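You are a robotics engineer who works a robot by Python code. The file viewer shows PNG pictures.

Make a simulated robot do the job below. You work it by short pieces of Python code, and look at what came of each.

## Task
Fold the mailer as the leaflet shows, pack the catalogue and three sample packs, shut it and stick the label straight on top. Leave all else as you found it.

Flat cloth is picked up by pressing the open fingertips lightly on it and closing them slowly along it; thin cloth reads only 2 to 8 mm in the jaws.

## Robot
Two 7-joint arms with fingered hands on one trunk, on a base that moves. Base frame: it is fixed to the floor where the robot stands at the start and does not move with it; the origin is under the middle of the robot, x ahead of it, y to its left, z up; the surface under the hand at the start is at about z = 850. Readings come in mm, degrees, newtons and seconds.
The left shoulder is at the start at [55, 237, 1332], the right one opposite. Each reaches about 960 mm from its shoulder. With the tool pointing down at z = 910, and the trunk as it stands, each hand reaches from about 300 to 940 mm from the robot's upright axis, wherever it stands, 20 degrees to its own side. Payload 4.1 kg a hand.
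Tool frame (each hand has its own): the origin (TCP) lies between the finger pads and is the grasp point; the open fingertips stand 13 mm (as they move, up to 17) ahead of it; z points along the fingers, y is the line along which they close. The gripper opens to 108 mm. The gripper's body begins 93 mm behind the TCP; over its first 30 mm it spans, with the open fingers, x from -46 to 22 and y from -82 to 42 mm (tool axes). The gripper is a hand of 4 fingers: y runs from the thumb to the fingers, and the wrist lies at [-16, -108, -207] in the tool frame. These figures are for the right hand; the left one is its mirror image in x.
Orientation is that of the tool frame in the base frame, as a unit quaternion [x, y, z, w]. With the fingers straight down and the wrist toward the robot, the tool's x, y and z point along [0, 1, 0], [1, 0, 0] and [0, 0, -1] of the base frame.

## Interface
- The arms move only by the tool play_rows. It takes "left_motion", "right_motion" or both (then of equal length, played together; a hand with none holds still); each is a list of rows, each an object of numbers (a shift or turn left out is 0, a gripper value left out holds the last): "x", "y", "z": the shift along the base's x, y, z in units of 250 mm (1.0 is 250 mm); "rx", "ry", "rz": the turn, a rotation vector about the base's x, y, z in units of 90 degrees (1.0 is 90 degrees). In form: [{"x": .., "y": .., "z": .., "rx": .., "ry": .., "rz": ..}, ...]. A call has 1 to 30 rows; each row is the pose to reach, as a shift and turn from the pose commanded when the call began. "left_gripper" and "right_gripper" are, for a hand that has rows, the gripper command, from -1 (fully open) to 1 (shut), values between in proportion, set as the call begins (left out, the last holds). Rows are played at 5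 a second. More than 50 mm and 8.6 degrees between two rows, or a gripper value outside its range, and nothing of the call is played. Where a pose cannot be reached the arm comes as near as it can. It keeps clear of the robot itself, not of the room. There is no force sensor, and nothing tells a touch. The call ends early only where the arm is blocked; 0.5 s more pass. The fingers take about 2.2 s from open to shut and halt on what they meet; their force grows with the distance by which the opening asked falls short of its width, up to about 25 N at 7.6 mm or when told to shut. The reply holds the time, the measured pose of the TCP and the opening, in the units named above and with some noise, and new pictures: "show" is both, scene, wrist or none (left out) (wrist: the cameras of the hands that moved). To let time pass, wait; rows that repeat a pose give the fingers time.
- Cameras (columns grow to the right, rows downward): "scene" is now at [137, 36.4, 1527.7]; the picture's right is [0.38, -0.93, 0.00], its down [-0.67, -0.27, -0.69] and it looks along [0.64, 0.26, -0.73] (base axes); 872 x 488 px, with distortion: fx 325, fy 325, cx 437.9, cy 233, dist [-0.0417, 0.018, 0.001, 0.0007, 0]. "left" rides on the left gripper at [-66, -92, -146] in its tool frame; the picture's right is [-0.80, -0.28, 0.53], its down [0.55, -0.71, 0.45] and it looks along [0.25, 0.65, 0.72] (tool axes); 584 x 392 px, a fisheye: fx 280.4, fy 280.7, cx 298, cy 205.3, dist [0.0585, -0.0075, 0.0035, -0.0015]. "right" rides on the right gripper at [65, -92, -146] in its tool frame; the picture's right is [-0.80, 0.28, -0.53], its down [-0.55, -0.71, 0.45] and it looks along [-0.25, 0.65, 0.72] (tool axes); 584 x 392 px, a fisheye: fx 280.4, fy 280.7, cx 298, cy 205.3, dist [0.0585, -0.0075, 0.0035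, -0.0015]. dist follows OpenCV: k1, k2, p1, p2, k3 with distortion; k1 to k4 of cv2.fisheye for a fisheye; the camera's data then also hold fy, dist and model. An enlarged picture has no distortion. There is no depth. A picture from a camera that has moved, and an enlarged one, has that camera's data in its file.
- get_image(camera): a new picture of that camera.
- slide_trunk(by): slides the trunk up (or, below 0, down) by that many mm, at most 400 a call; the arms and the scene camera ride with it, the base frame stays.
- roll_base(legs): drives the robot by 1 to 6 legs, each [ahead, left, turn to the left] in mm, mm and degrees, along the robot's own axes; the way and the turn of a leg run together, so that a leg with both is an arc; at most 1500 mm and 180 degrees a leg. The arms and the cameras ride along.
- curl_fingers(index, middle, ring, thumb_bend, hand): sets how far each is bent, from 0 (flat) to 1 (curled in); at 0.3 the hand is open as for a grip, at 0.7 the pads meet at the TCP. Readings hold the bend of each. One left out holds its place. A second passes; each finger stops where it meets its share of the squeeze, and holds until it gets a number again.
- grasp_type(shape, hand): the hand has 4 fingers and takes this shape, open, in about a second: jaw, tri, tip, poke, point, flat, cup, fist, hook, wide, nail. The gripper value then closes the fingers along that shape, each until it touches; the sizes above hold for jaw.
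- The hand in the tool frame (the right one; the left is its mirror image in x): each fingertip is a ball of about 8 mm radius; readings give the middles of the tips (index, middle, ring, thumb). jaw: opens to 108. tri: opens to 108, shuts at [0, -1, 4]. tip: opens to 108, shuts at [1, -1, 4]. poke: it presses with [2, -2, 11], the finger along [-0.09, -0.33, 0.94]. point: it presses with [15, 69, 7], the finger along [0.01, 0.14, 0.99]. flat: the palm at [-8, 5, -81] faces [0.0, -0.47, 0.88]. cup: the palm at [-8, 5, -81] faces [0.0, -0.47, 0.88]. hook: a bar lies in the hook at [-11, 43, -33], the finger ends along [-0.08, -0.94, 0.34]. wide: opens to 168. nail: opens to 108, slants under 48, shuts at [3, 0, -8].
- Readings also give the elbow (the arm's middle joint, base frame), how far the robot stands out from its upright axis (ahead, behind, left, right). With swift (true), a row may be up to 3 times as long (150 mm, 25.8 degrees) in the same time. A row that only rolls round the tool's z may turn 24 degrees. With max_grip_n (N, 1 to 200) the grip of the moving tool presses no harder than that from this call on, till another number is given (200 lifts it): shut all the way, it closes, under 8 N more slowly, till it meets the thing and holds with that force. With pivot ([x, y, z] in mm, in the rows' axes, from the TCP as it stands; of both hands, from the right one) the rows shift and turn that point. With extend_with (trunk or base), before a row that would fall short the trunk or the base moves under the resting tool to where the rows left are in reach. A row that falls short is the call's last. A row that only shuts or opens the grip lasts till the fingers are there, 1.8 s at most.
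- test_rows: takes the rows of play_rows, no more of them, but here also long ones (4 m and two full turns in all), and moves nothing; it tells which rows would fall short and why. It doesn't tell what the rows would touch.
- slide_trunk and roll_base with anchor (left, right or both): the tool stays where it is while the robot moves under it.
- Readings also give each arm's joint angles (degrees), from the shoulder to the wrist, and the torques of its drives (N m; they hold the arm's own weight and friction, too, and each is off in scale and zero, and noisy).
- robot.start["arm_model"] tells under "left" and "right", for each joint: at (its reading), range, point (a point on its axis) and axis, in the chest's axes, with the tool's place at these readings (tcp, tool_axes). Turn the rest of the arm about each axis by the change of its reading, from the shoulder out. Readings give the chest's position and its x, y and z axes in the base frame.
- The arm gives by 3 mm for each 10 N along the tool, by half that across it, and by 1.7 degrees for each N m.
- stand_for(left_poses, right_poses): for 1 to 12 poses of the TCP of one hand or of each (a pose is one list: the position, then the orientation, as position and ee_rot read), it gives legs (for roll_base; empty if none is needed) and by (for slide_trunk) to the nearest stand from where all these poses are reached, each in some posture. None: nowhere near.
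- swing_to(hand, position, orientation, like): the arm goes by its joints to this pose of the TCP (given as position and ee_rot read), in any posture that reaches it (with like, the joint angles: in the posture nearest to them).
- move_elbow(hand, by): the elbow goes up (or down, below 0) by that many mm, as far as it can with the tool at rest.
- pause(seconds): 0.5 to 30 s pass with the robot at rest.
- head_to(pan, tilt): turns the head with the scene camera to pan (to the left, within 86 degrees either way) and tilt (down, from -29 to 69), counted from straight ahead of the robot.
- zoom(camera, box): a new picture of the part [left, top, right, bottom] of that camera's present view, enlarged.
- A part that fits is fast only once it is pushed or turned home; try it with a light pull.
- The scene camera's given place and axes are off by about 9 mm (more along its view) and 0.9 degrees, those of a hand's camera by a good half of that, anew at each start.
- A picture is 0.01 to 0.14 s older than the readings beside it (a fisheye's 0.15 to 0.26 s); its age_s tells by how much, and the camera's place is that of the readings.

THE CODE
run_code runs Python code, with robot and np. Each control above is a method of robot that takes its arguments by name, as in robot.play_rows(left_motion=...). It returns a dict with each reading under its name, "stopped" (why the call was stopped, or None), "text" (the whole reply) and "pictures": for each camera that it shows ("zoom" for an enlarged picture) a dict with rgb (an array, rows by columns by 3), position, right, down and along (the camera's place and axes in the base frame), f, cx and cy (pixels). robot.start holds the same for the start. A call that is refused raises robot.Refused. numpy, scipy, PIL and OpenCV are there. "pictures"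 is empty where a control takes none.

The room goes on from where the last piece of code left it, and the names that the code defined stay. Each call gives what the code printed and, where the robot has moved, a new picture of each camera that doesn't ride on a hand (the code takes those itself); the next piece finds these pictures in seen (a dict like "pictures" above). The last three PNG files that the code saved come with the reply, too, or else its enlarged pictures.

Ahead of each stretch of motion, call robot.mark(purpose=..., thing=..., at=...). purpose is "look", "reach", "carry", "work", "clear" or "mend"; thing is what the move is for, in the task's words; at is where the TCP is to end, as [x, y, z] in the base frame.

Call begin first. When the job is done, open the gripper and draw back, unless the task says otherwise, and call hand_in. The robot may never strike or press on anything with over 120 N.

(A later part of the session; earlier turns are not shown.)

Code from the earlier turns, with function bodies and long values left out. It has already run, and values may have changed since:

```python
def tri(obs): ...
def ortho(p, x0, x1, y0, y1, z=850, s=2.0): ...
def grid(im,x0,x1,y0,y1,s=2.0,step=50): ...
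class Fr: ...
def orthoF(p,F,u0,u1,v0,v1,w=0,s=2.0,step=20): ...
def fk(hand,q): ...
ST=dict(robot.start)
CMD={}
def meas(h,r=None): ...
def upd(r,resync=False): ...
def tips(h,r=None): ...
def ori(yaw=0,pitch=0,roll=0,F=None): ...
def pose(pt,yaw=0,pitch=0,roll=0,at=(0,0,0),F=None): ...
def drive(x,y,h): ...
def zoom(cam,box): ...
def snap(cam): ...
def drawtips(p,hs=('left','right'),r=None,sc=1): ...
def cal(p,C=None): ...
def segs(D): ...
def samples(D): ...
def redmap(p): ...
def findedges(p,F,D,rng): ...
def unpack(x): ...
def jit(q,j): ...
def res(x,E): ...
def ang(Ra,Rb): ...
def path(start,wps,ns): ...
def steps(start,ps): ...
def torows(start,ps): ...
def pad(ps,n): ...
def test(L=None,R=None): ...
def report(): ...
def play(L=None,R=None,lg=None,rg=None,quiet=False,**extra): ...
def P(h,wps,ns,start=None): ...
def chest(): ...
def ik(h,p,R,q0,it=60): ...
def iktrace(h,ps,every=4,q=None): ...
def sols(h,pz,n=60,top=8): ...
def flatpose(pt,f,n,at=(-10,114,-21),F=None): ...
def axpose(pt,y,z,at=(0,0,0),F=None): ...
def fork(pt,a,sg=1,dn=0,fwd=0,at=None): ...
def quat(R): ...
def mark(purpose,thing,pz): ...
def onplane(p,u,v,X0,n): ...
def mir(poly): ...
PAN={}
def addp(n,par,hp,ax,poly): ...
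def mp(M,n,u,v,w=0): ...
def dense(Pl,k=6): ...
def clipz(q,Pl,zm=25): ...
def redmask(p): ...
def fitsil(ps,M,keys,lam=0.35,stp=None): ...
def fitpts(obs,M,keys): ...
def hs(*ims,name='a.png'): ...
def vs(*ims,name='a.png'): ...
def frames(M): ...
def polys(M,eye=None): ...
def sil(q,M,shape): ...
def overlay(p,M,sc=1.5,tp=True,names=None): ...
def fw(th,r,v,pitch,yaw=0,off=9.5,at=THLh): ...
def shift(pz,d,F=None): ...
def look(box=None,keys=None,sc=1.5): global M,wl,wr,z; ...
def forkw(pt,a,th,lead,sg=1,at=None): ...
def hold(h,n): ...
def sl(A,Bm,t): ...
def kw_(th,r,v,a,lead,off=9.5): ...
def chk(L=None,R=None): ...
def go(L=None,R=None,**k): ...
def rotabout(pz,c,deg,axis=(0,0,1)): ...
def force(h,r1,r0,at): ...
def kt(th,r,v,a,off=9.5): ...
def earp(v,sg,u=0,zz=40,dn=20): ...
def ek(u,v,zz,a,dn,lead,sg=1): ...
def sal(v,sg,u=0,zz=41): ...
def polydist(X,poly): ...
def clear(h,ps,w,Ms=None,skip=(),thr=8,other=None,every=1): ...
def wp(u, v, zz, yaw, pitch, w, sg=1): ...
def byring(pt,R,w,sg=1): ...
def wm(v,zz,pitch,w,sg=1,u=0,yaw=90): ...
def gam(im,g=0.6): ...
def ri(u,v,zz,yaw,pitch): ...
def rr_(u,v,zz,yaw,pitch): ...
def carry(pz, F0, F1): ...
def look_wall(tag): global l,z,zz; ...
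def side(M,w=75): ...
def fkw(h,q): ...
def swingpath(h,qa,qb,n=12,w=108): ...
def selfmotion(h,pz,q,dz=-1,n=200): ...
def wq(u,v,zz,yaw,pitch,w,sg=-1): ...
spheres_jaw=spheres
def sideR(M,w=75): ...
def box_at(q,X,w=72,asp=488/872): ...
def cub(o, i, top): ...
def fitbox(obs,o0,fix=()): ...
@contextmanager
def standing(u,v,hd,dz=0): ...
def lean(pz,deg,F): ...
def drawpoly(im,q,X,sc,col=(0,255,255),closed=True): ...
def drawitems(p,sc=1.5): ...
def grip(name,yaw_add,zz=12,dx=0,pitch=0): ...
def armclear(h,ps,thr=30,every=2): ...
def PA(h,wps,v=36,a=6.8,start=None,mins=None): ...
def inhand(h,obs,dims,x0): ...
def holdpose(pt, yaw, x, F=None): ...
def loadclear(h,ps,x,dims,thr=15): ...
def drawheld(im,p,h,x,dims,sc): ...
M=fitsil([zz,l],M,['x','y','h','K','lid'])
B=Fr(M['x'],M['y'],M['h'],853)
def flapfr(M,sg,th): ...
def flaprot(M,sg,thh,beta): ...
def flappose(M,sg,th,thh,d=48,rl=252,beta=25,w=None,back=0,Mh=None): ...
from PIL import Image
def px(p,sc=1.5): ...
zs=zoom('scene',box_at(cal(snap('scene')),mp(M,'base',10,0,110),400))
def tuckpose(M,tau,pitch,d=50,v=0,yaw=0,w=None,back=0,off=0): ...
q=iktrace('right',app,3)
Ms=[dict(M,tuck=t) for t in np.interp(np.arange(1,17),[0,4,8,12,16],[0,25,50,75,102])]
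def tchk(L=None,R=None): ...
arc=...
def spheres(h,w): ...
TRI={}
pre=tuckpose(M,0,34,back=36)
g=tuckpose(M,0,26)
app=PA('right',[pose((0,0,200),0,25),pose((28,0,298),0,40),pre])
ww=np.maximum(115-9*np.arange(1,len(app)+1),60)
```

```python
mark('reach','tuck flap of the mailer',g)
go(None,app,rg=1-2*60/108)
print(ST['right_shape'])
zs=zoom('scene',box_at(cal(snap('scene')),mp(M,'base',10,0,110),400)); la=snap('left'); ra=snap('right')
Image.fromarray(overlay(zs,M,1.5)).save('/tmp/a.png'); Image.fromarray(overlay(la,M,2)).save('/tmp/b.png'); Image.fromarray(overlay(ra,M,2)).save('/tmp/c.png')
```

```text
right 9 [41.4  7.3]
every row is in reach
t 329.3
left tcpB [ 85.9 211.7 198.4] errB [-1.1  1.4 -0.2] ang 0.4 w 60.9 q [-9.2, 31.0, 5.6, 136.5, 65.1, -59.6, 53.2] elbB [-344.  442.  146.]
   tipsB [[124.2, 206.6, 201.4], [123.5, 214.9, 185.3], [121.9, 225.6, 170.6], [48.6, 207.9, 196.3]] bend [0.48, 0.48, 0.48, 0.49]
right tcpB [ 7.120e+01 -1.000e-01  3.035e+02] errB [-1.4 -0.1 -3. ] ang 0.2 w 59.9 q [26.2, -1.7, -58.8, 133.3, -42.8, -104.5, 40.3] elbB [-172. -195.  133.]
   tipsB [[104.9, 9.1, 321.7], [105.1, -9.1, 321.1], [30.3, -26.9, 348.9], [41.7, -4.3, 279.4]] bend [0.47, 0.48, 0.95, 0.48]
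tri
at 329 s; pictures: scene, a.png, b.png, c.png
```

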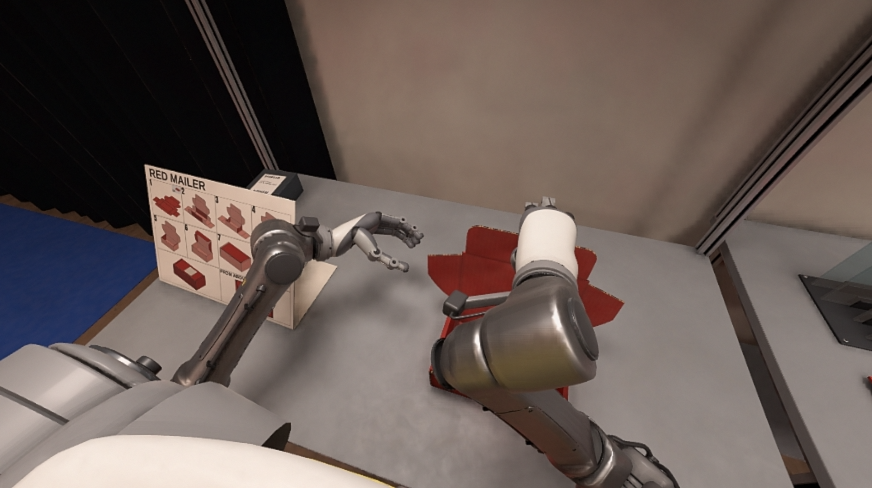

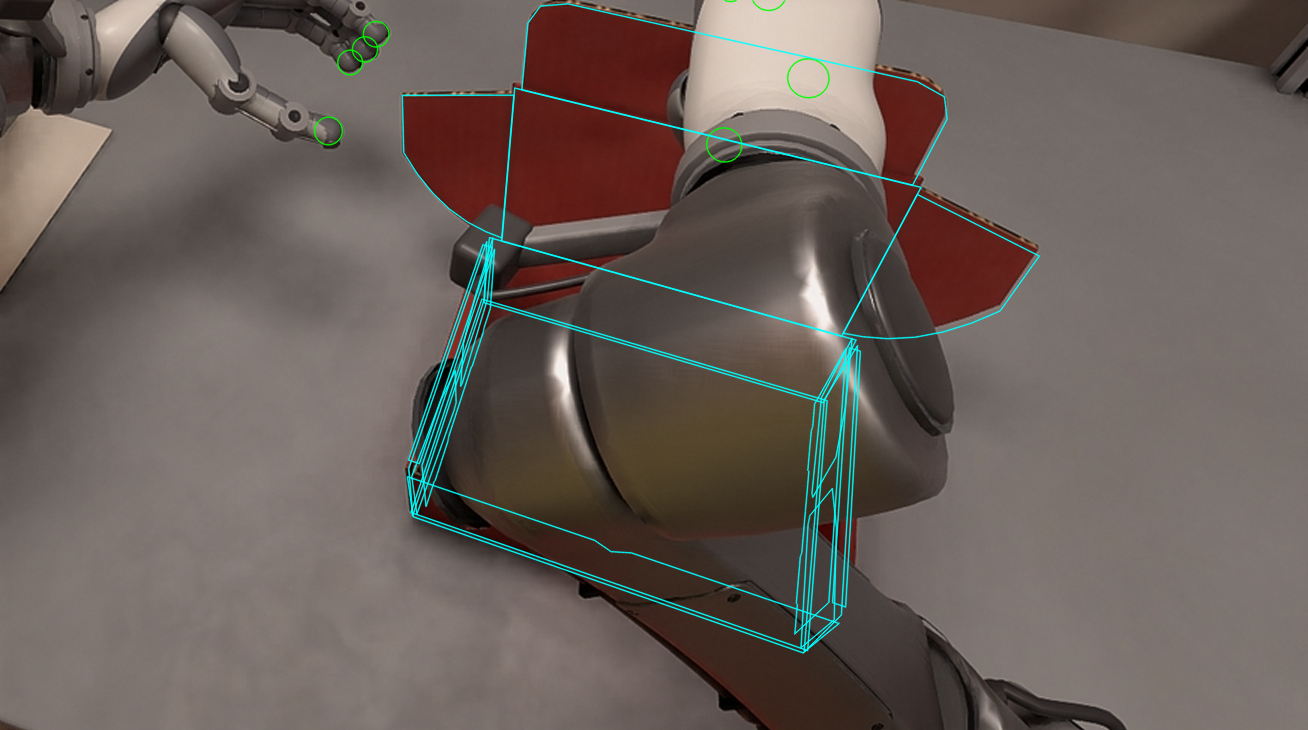

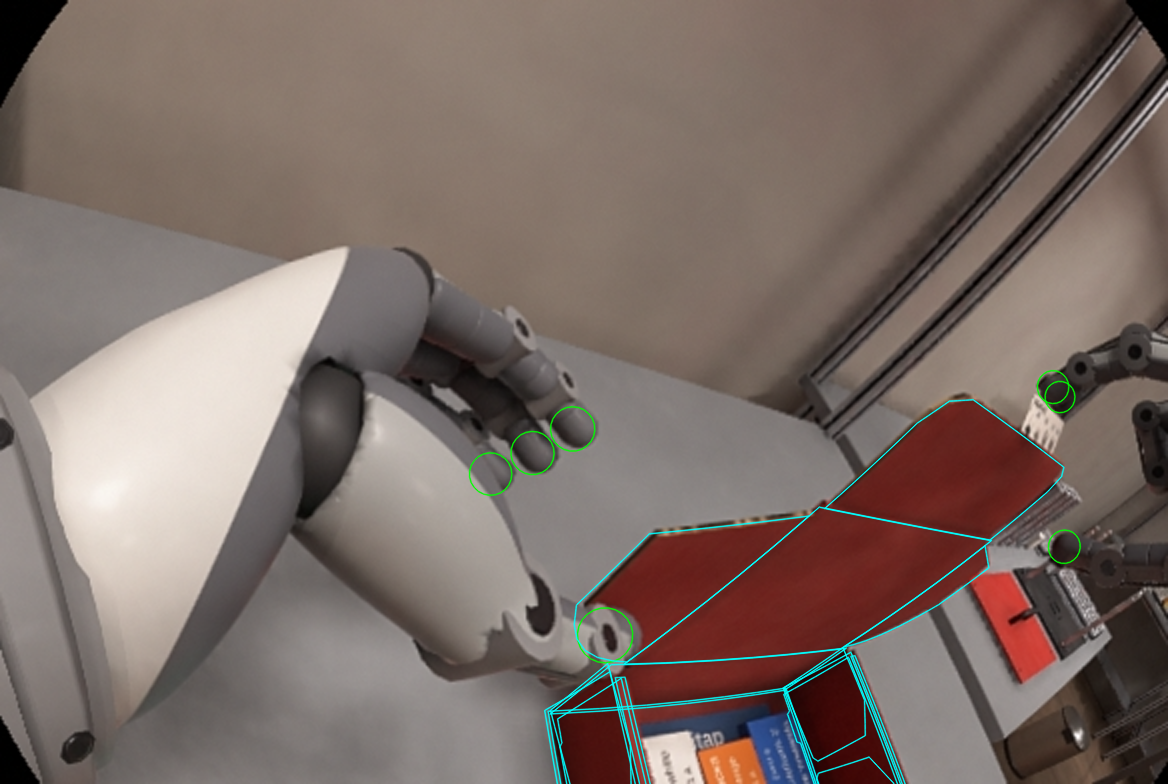

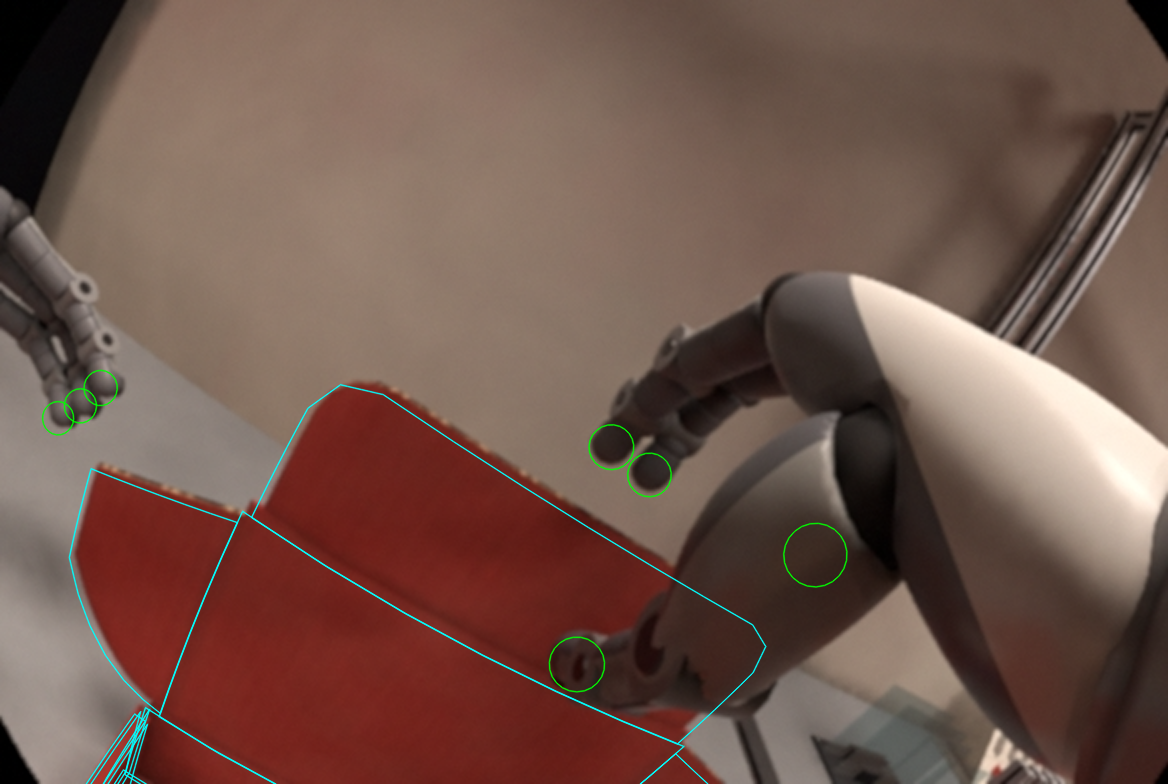

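```python
M.update(x=517.5,y=-30.5,h=10.1,lid=2.0,tuck=0.0); B=Fr(M['x'],M['y'],M['h'],853)
g=tuckpose(M,0,26)
ps=P('right',[g],[4])
go(None,ps,rg=1-2*22/108,quiet=True)
go(None,[g,g,g],rg=1,max_grip_n=15)
r_g=dict(ST)
arc=P('right',[tuckpose(M,t,p) for t,p in((10,36),(28,48),(52,61))],[3,3,4])
mark('work','tuck flap of the mailer',tuckpose(M,102,86))
go(None,arc)
print(force('right',ST,r_g,(0,0,0)))
Mt=dict(M,tuck=52)
zs=zoom('scene',box_at(cal(snap('scene')),mp(M,'base',10,0,110),400)); la=snap('left'); ra=snap('right')
Image.fromarray(overlay(zs,Mt,1.5)).save('/tmp/a.png'); Image.fromarray(overlay(la,Mt,2)).save('/tmp/b.png'); Image.fromarray(overlay(ra,Mt,2)).save('/tmp/c.png')
```

```text
right 4 [11.7  2.5]
every row is in reach
right 3 [0. 0.]
every row is in reach
t 332.7
left tcpB [ 85.7 211.6 198.1] errB [-1.1  1.4 -0.5] ang 0.4 w 60.9 q [-9.2, 31.0, 5.6, 136.3, 65.1, -59.5, 52.9] elbB [-347.  445.  150.]
   tipsB [[124.0, 206.2, 201.1], [123.3, 214.5, 185.0], [121.8, 225.2, 170.3], [48.4, 208.2, 196.0]] bend [0.48, 0.48, 0.48, 0.49]
right tcpB [ 94.8  -1.  275.4] errB [ 0.6 -1.  -1.5] ang 0.2 w 1.1 q [28.6, -0.1, -54.0, 130.0, -31.7, -107.0, 42.8] elbB [-155. -202.  145.]
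   tipsB [[101.4, 7.8, 274.2], [100.4, -10.6, 274.9], [58.8, -28.4, 335.7], [87.4, -0.1, 268.1]] bend [0.71, 0.71, 1.0, 0.68]
right 10 [6.5 4.2]
every row is in reach
t 335.2
left tcpB [ 85.3 211.2 198.2] errB [-1.5  1.  -0.4] ang 0.4 w 60.9 q [-9.1, 31.0, 5.6, 136.0, 65.3, -59.4, 52.8] elbB [-345.  446.  147.]
   tipsB [[123.5, 205.8, 201.2], [122.8, 214.1, 185.1], [121.4, 224.8, 170.4], [47.9, 207.7, 196.1]] bend [0.48, 0.48, 0.48, 0.49]
right tcpB [ 48.4  -0.8 261.7] errB [-3.6 -0.8  3.3] ang 0.5 w 0.9 q [18.6, 16.3, -74.1, 123.1, -72.8, -81.7, 71.0] elbB [-223. -312.  121.]
   tipsB [[55.6, 8.6, 264.2], [54.5, -11.0, 264.8], [-16.3, -27.2, 292.6], [46.2, 0.2, 253.6]] bend [0.7, 0.7, 1.0, 0.68]
(array([ 5. ,  0.5, 16.3]), array([-11.6,   4.1,  -2.4,  -1.7,   3.6,  -1. ,  -0.1]), array([-4.7,  0.9,  1.8,  3.1,  0.5,  0.2,  0.2]))
at 335 s; pictures: scene, a.png, b.png, c.png
```

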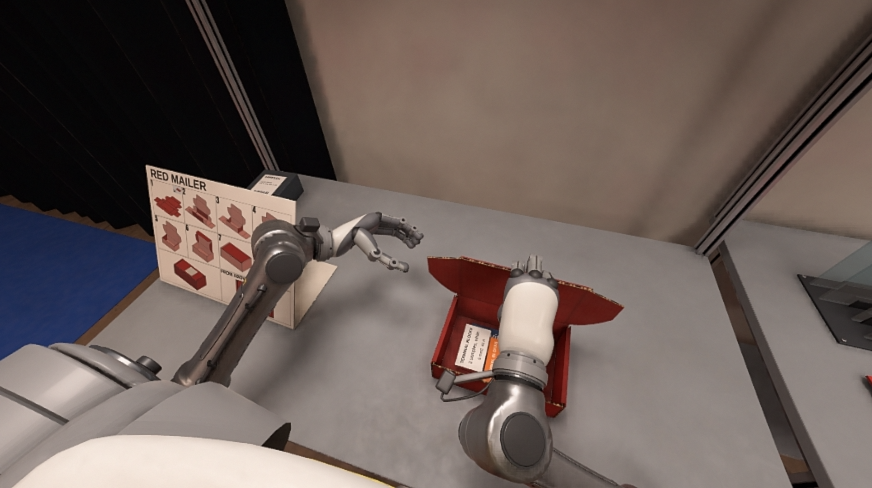

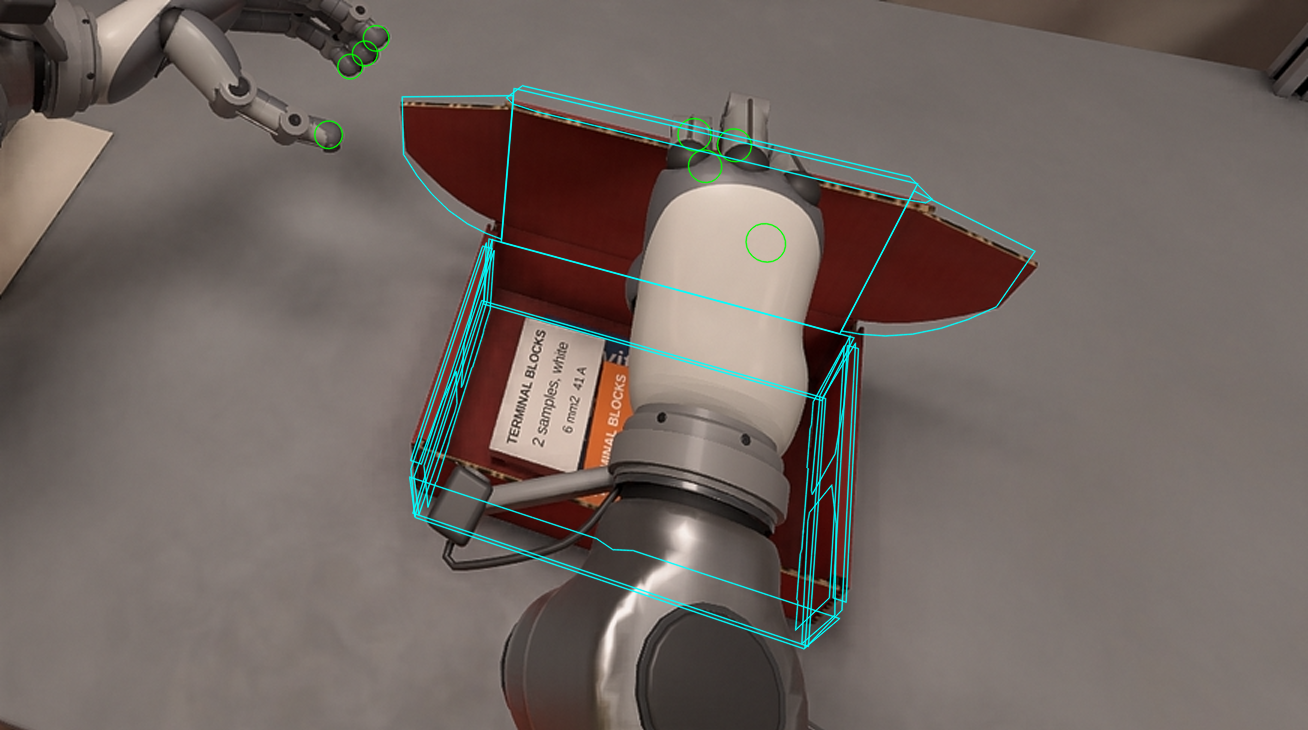

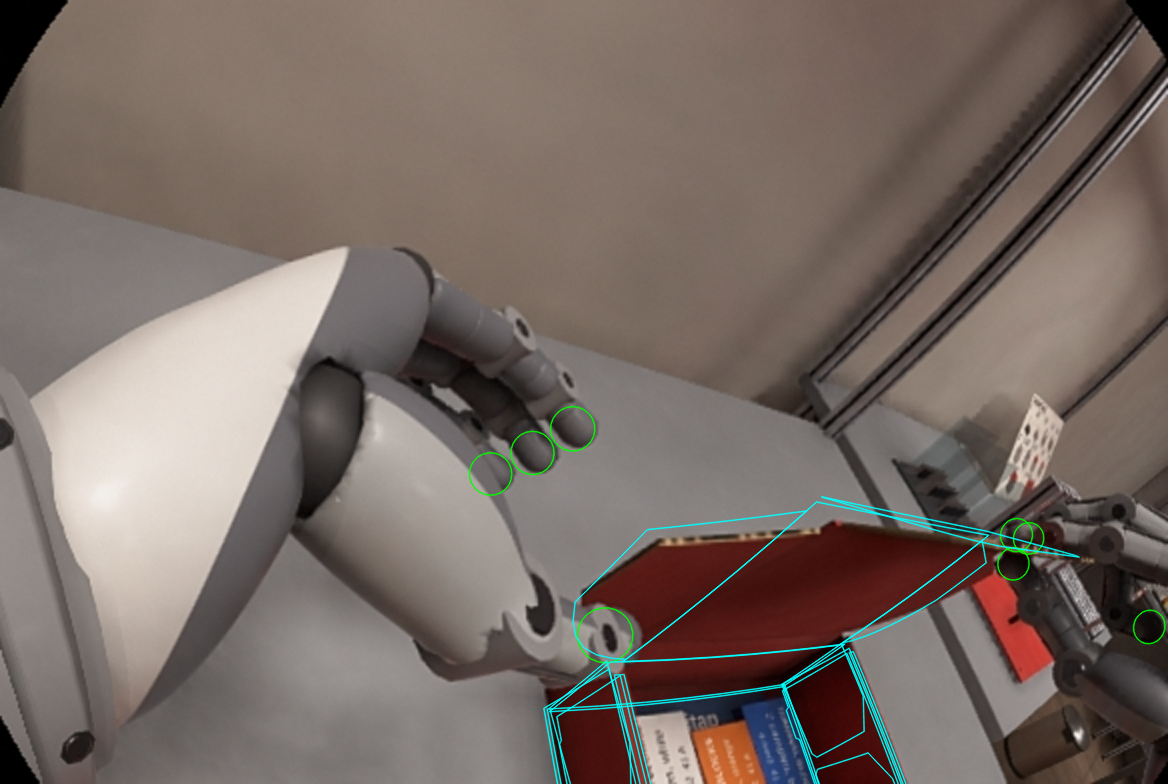

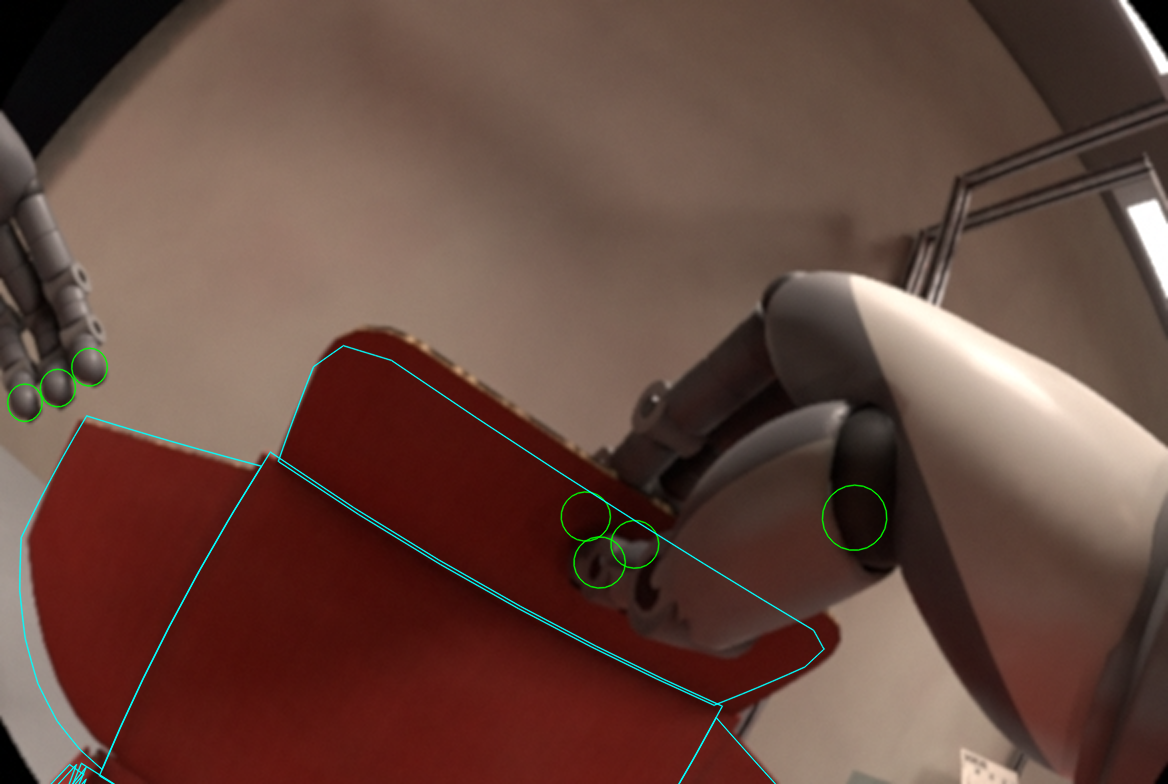

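```python
obs=[(zs,1.5,'fL',(272,177,0),(403,104)),(zs,1.5,'fR',(272,-177,0),(1037,266)),(zs,1.5,'lid',(302,109,0),(512,104)),
     (la,2,'fL',(272,177,0),(660,544)),(la,2,'lid',(302,109,0),(836,524)),(ra,2,'fL',(272,177,0),(85,422)),(ra,2,'lid',(302,109,0),(264,456)),
     (ra,2,'tuck',(373.7,85,0),(400,337)),(zs,1.5,'lid',(152.5,109,0),(502,226)),(zs,1.5,'lid',(152.5,-109,0),(850,321))]
Mt=fitpts(obs,dict(M,tuck=45,lid=10),['x','y','h','lid','tuck'])
Mt2=fitsil([zs,ra],Mt,['x','y','h','lid','tuck','K'])
Mt3=fitsil([zs],Mt,['x','y','h','lid','ry'])
Image.fromarray(overlay(zs,Mt,1.5)).save('/tmp/a.png'); Image.fromarray(overlay(la,Mt,2)).save('/tmp/b.png'); Image.fromarray(overlay(ra,Mt,2)).save('/tmp/c.png')
print(B.inv(np.array([Mt['x'],Mt['y'],853])))
```

```text
{'x': 528.5, 'y': -30.0, 'h': 9.5, 'lid': 10.8, 'tuck': 37.0} [-0.6  0.5  1.6  0.6  0.1 -0.1 -1.9 -0.  -3.   0.5 -1.4 -1.2  0.9  0.3
  1.9  1.8  4.6  1.5 -4.4 -0.2]
{'x': 532.5, 'y': -29.1, 'h': 9.7, 'lid': 9.2, 'tuck': 35.0, 'K': 86.7} 0.4691
{'x': 532.1, 'y': -28.5, 'h': 9.8, 'lid': 12.6, 'ry': -0.2} 0.4124
[10.92014785 -1.40538072  0.        ]
at 335 s; pictures: a.png, b.png, c.png
```

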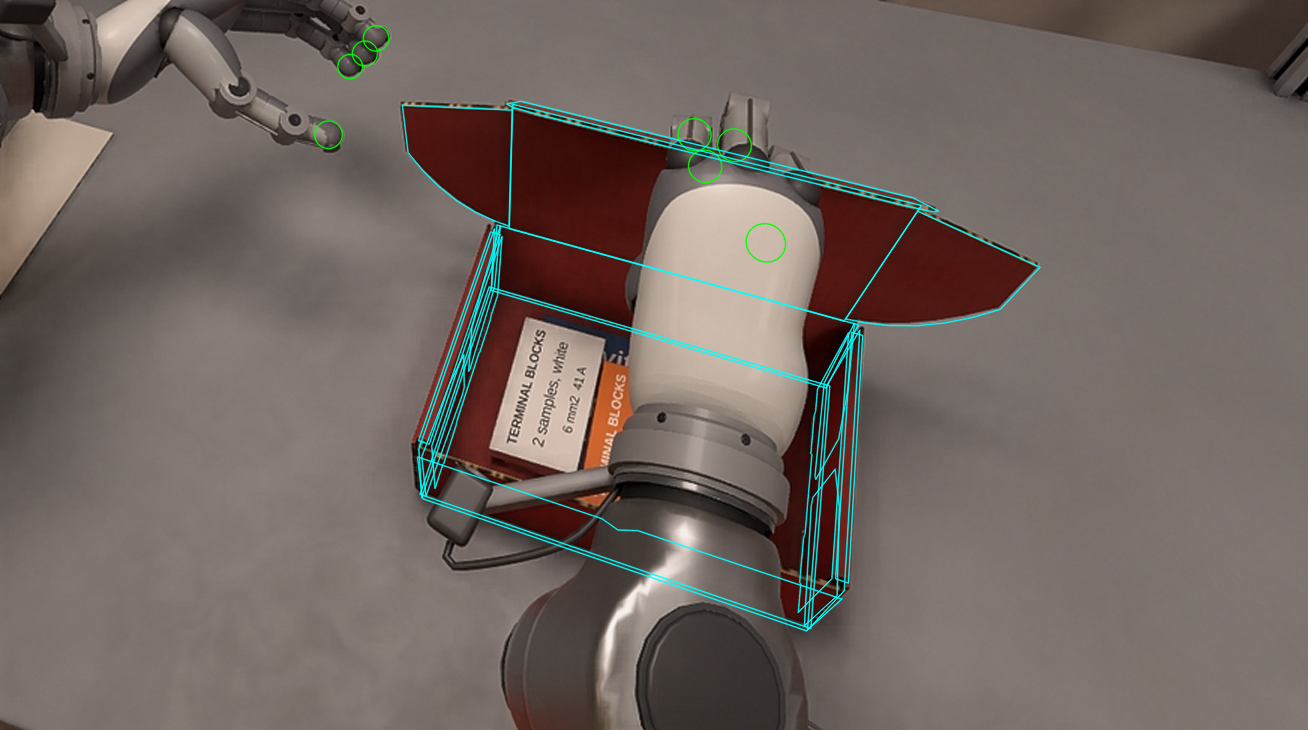

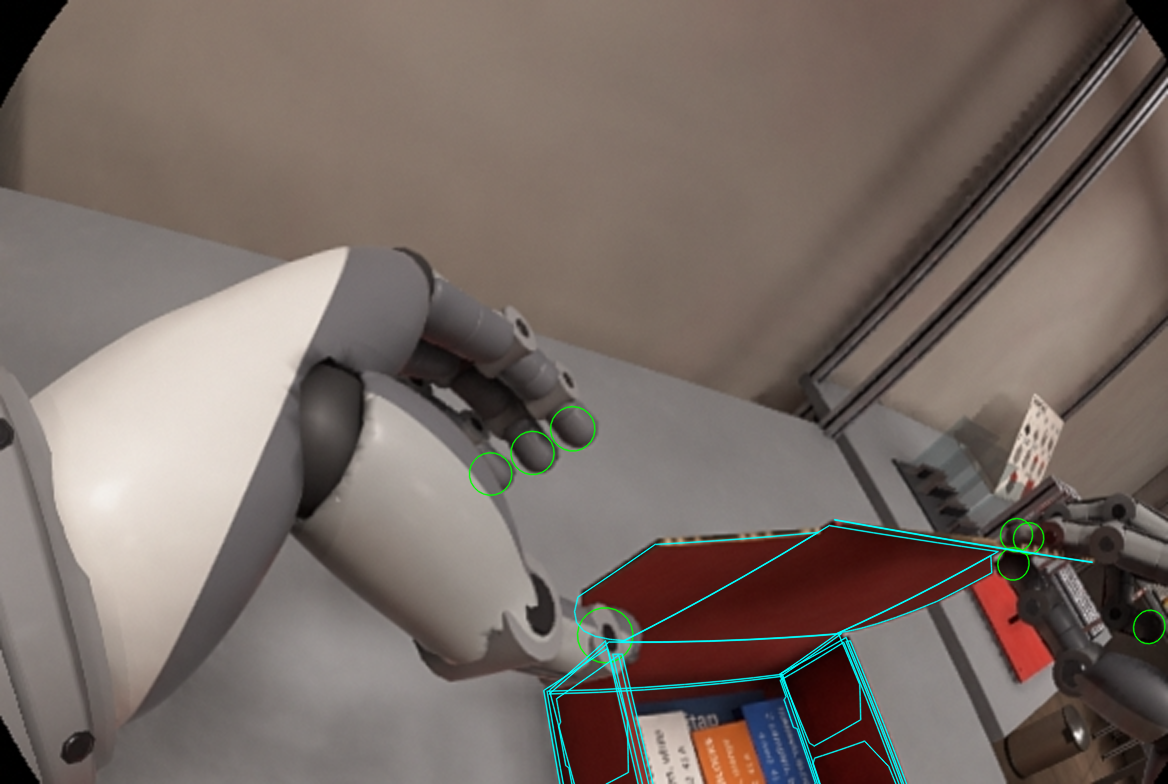

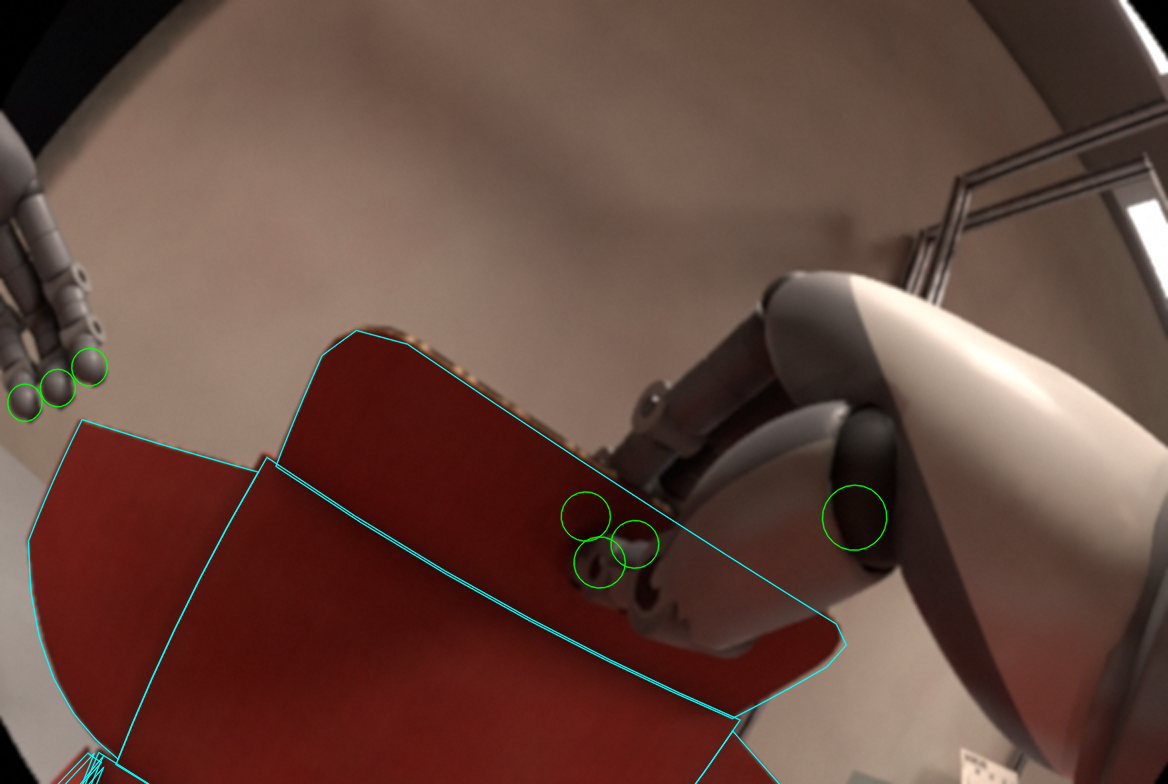

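```python
s=cal(snap('scene'))
z1=zoom('scene',box_at(s,mp(Mt,'base',-60,105,30),150)); z2=zoom('scene',box_at(s,mp(Mt,'base',0,-115,40),200))
Image.fromarray(hs([overlay(z1,Mt,1),z1['rgb']])).save('/tmp/a.png'); Image.fromarray(hs([overlay(z2,Mt,1),z2['rgb']])).save('/tmp/b.png')
```

```text
Traceback (most recent call last):
  File "code168", line 4, in <module>
    Image.fromarray(hs([overlay(z1,Mt,1),z1['rgb']])).save('/tmp/a.png'); Image.fromarray(hs([overlay(z2,Mt,1),z2['rgb']])).save('/tmp/b.png')
                    ~~^^^^^^^^^^^^^^^^^^^^^^^^^^^^^^
  File "code20", line 81, in hs
    H_=max(i.shape[0] for i in ims); Image.fromarray(np.hstack([np.pad(i,((0,H_-i.shape[0]),(0,0),(0,0))) for i in ims])).save(name)
  File "code20", line 81, in <genexpr>
    H_=max(i.shape[0] for i in ims); Image.fromarray(np.hstack([np.pad(i,((0,H_-i.shape[0]),(0,0),(0,0))) for i in ims])).save(name)
           ^^^^^^^
AttributeError: 'list' object has no attribute 'shape'
at 335 s; pictures: 679_zoom.png, 680_zoom.png
```

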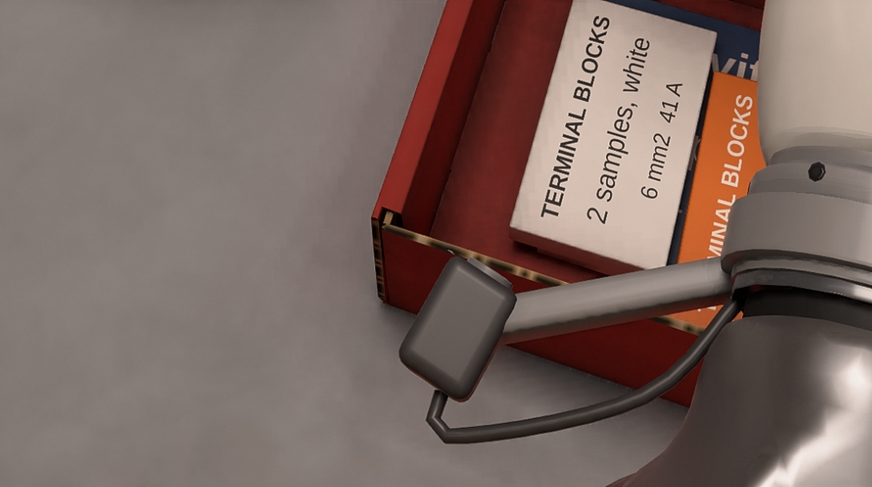

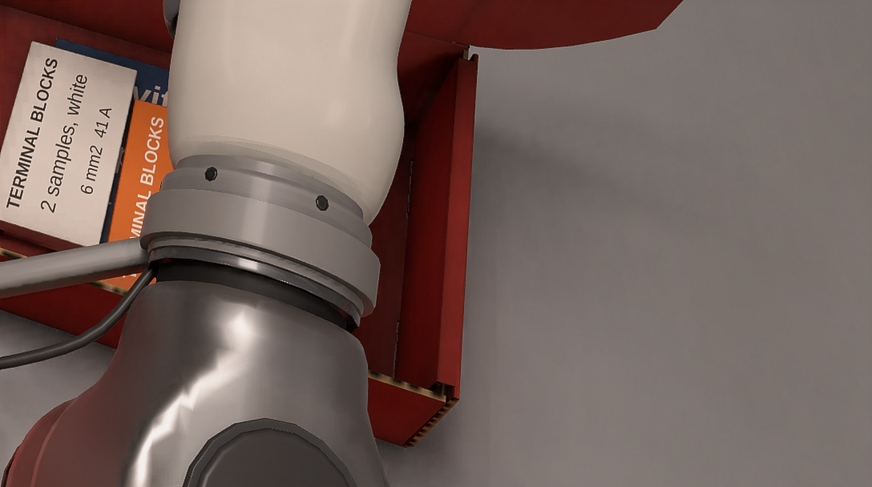

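```python
print(PAN['oL'],PAN['sL'],PAN['K'],sep='\n')
o=PAN['oL'][3]; umin=o[:,0].min(); umax=o[:,0].max(); v0=o[:,1].min(); v1=o[:,1].max()
obs2=obs+[(z1,1,'oL',(umin,v0-1.5,-3),(379,302)),(z1,1,'oL',(umin,v1,-3),(372,222)),(z2,1,'oR',(umin,-v0+1.5,-3),(411,447)),(z2,1,'oR',(umin,-v1,-3),(460,401)),(z2,1,'oR',(umax,-v1,-3),(478,58))]
Mt=fitpts(obs2,dict(Mt),['x','y','z','h','ry','lid','tuck','K'])
print([B.inv(mp(Mt,'base',u,0,0)).round(1) for u in(-76.5,76.5)],B.inv(mp(Mt,'lid',152.5,0,-1.5)),B.inv(mp(Mt,'lid',302,0,-1.5)))
hs(overlay(z1,Mt,1),overlay(z2,Mt,1),name='/tmp/a.png')
```

```text
('base', array([  0. , 119.5,   0. ]), array([1., 0., 0.]), array([[-77.5, 119.5,   0. ],
       [-77.5, 197.5,   0. ],
       [ 77.5, 197.5,   0. ],
       [ 77.5, 119.5,   0. ]]))
('oL', array([  0. , 197.5,   0. ]), array([1., 0., 0.]), array([[-73.5, 197.5,   0. ],
       [-73.5, 204. ,   0. ],
       [ 73.5, 204. ,   0. ],
       [ 73.5, 197.5,   0. ]]))
('base', array([76.5,  0. ,  0. ]), array([ 0., -1.,  0.]), array([[  76.5, -117.5,    0. ],
       [ 152.5, -117.5,    0. ],
       [ 152.5,  117.5,    0. ],
       [  76.5,  117.5,    0. ]]))
{'x': 531.3, 'y': -29.3, 'z': 852.9, 'h': 9.5, 'ry': -0.9, 'lid': 8.3, 'tuck': 38.7, 'K': 86.2} [-1.1  0.2  2.1  0.5 -0.3 -0.4 -1.  -0.  -1.7  0.4 -1.2 -2.7  1.3 -1.
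  1.5  1.5  4.3  1.1 -4.2 -0.5  1.6  0.9  1.3 -0.6 -1.5  1.8 -1.  -0.1
  0.5 -1.6]
[array([-62.7,  -0.5,  -1.4]), array([90.3, -2. ,  1.1])] [94.18658535 -2.05412598 75.53480879] [ 80.03363934  -1.91742784 224.36331894]
at 335 s; pictures: a.png
```

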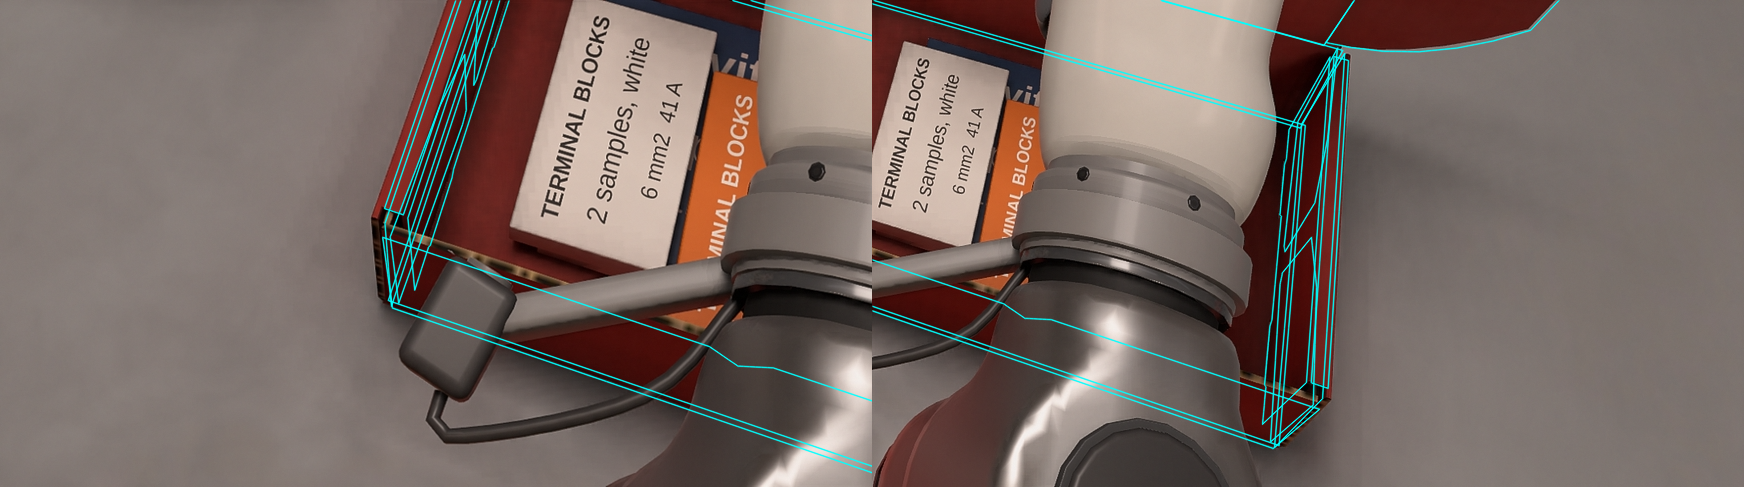

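```python
M.update(x=531.0,y=-29.3,h=9.5,K=85.5,lid=9.0,tuck=39); B=Fr(M['x'],M['y'],M['h'],853)
wp=[tuckpose(dict(M,lid=l),t,p,d=45.5) for l,t,p in((7,58,69),(5,80,79),(3,104,89))]
print(B.inv(CMD['right'][0]).round(1),[B.inv(w[0]).round(1) for w in wp])
arc=P('right',wp,[3,3,4])
Ms=[dict(M,lid=l,tuck=t) for l,t in zip(np.interp(np.arange(1,11),[0,3,6,10],[9,7,5,3]),np.interp(np.arange(1,11),[0,3,6,10],[39,58,80,104]))]
clear('right',arc,3,Ms=Ms,thr=6); armclear('right',arc)
go(None,arc)
Mt=Ms[-1]
zs=zoom('scene',box_at(cal(snap('scene')),mp(M,'base',10,0,110),400)); la=snap('left'); ra=snap('right')
Image.fromarray(overlay(zs,Mt,1.5)).save('/tmp/a.png'); Image.fromarray(overlay(la,Mt,2)).save('/tmp/b.png'); Image.fromarray(overlay(ra,Mt,2)).save('/tmp/c.png')
```

```text
[ 38.4   1.6 258.4] [array([ 32.6,  -0. , 247.5]), array([ 32.4,  -0. , 232. ]), array([ 38. ,   0. , 213.9])]
   right tuck 0:thT-2 1:thT-1 2:idxT+0 3:thT+0 4:idxT+0 5:thT+0 6:idxT-1 7:midT-2 8:idxT-2 9:thT-1
  arm right 9:F+28 [  22.   21.  -79.   98. -102.  -86.  104.] 0.0
right 10 [5.7 3.5]
every row is in reach
t 337.7
left tcpB [ 69.8 213.4 198.2] errB [-1.3  1.2 -0.4] ang 0.4 w 60.9 q [-9.2, 31.0, 5.6, 136.1, 65.3, -59.4, 52.9] elbB [-360.  442.  150.]
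   tipsB [[108.1, 208.4, 201.2], [107.3, 216.7, 185.1], [105.7, 227.3, 170.4], [32.5, 209.5, 196.1]] bend [0.48, 0.48, 0.48, 0.49]
right tcpB [ 34.9  -0.5 216.3] errB [-3.1 -0.5  2.4] ang 0.6 w 0.8 q [22.0, 21.5, -78.8, 99.1, -102.7, -85.7, 103.5] elbB [-214. -344.  135.]
   tipsB [[39.0, 9.8, 221.1], [38.1, -9.8, 222.0], [-36.5, -27.4, 213.3], [37.5, 0.5, 207.5]] bend [0.7, 0.71, 1.0, 0.68]
at 338 s; pictures: scene, a.png, b.png, c.png
```

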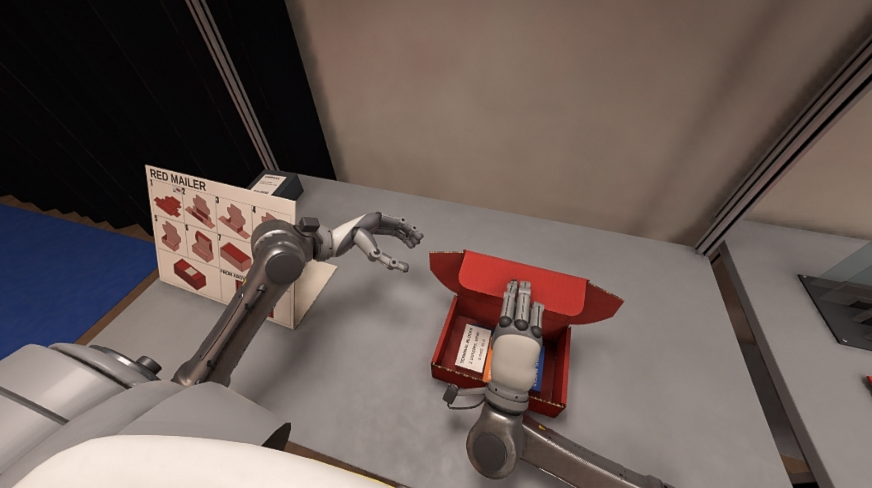

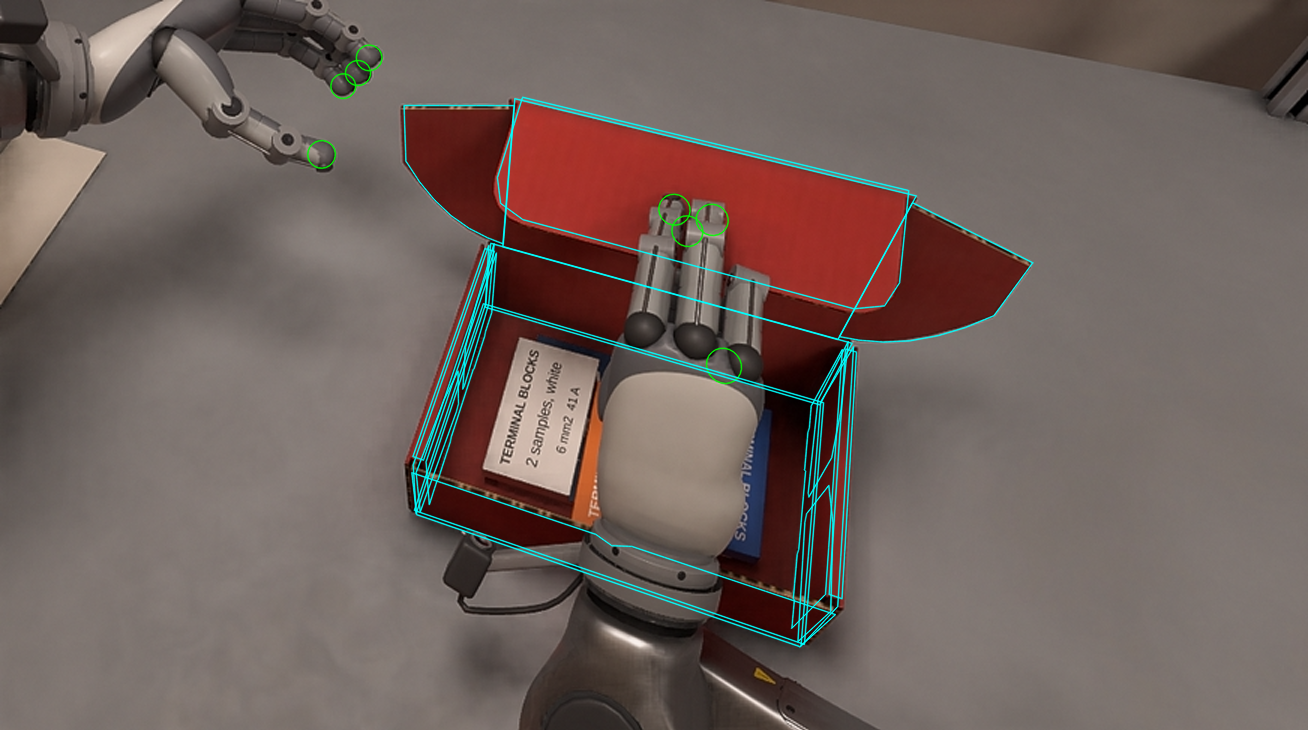

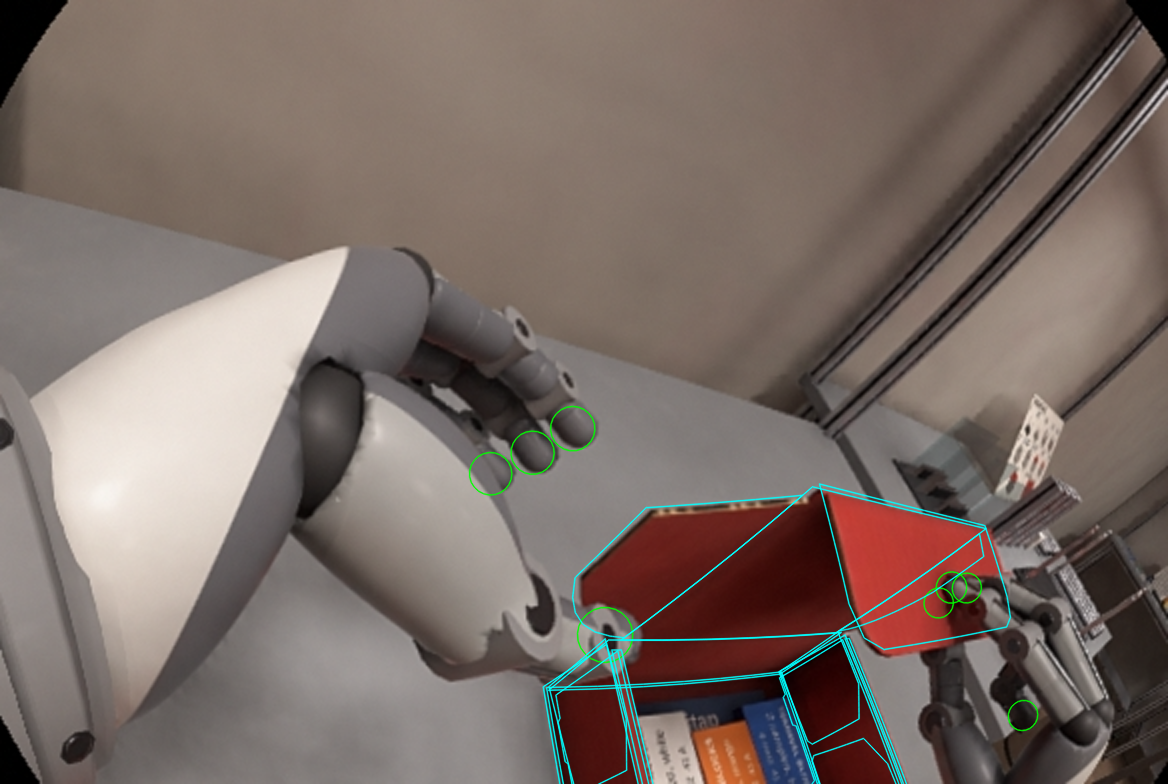

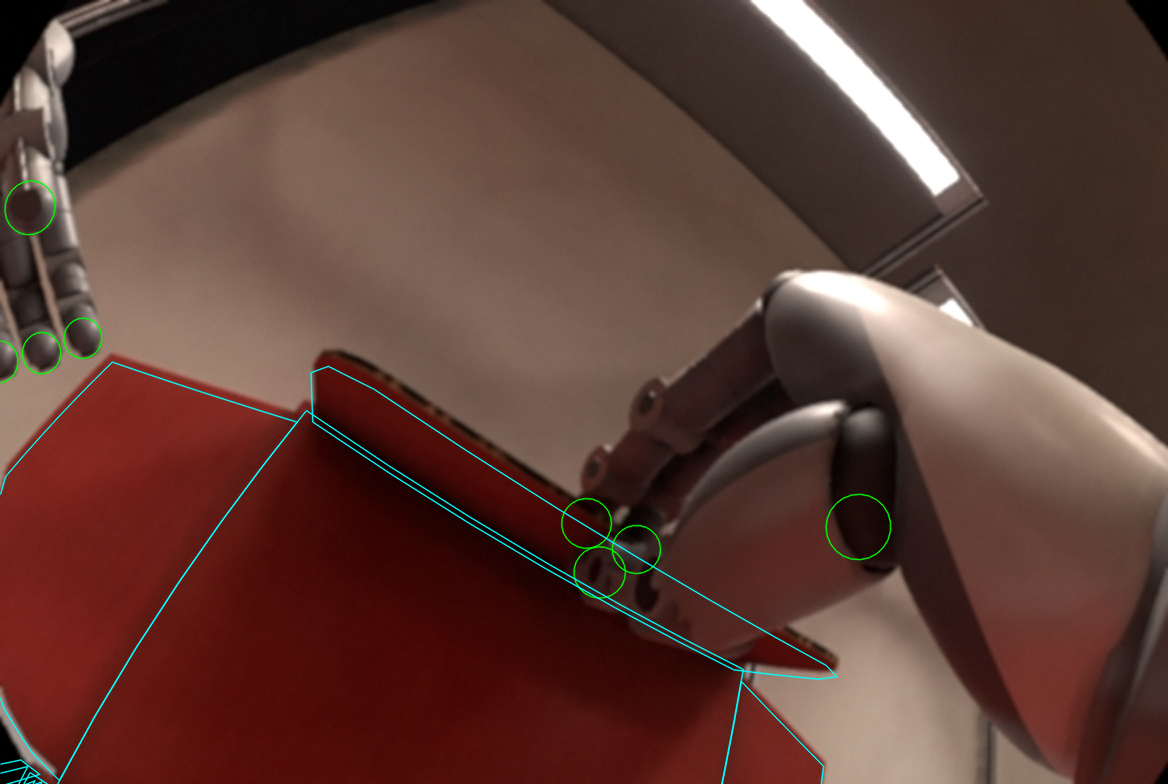

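```python
M.update(lid=3.5,tuck=101)
M65=dict(M,tuck=66,lid=4)
TRI['left']=True
preF={sg:flappose(M65,sg,0,0,back=45) for sg in(1,-1)}
for sg in(1,-1): print(B.inv(preF[sg][0]).round(1))
p0,R0=CMD['right']
w1=(p0+B.R@np.array([-4,0,8.]),R0); w2=(p0+B.R@np.array([-62,-12,20.]),sl(R0,preF[-1][1],.08))
w3=(B.P(-35,-130,225),sl(R0,preF[-1][1],.5)); w4=(B.P(25,-222,205),sl(R0,preF[-1][1],.88))
Rp=PA('right',[w2,w3,w4,preF[-1]],start=w1)
print(ang(R0,preF[-1][1]),len(Rp))
clear('right',[w1]+Rp,60,Ms=M65,thr=14); iktrace('right',Rp,3); armclear('right',Rp)
print(tchk(None,[w1]+Rp))
clear('left',[CMD['left']],108,Ms=M65,thr=25)
```

```text
[ 83.5 201.4 194.5]
[  83.5 -201.4  194.5]
106.40849008033105 17
   right tuck 0:idxD+3 1:midT+7
2 [ 16.  28. -82. 116. -97. -83. 101.] 0.0 elb [-260. -387.  136.] wr [-248.  -56.  165.]
5 [ 15.  41. -83. 130. -84. -78. 112.] 0.0 elb [-280. -466.  177.] wr [-258. -136.  210.]
8 [ 16.  60. -81. 139. -71. -68. 132.] 0.0 elb [-295. -554.  269.] wr [-247. -226.  250.]
11 [ 19.  81. -75. 136. -67. -44. 166.] 0.0 elb [-311. -609.  396.] wr [-201. -321.  274.]
14 [ -3.  71. -31. 121. -55.   3. 172.] 0.0 elb [-376. -594.  332.] wr [-114. -396.  278.]
16 [ 15.  68. -44. 110. -42.  13. 172.] 0.0 elb [-294. -584.  325.] wr [ -24. -396.  268.]
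  arm right  [ 15.  68. -44. 110. -42.  13. 172.] 0.0
every row is in reach
at 338 s; pictures: scene
```

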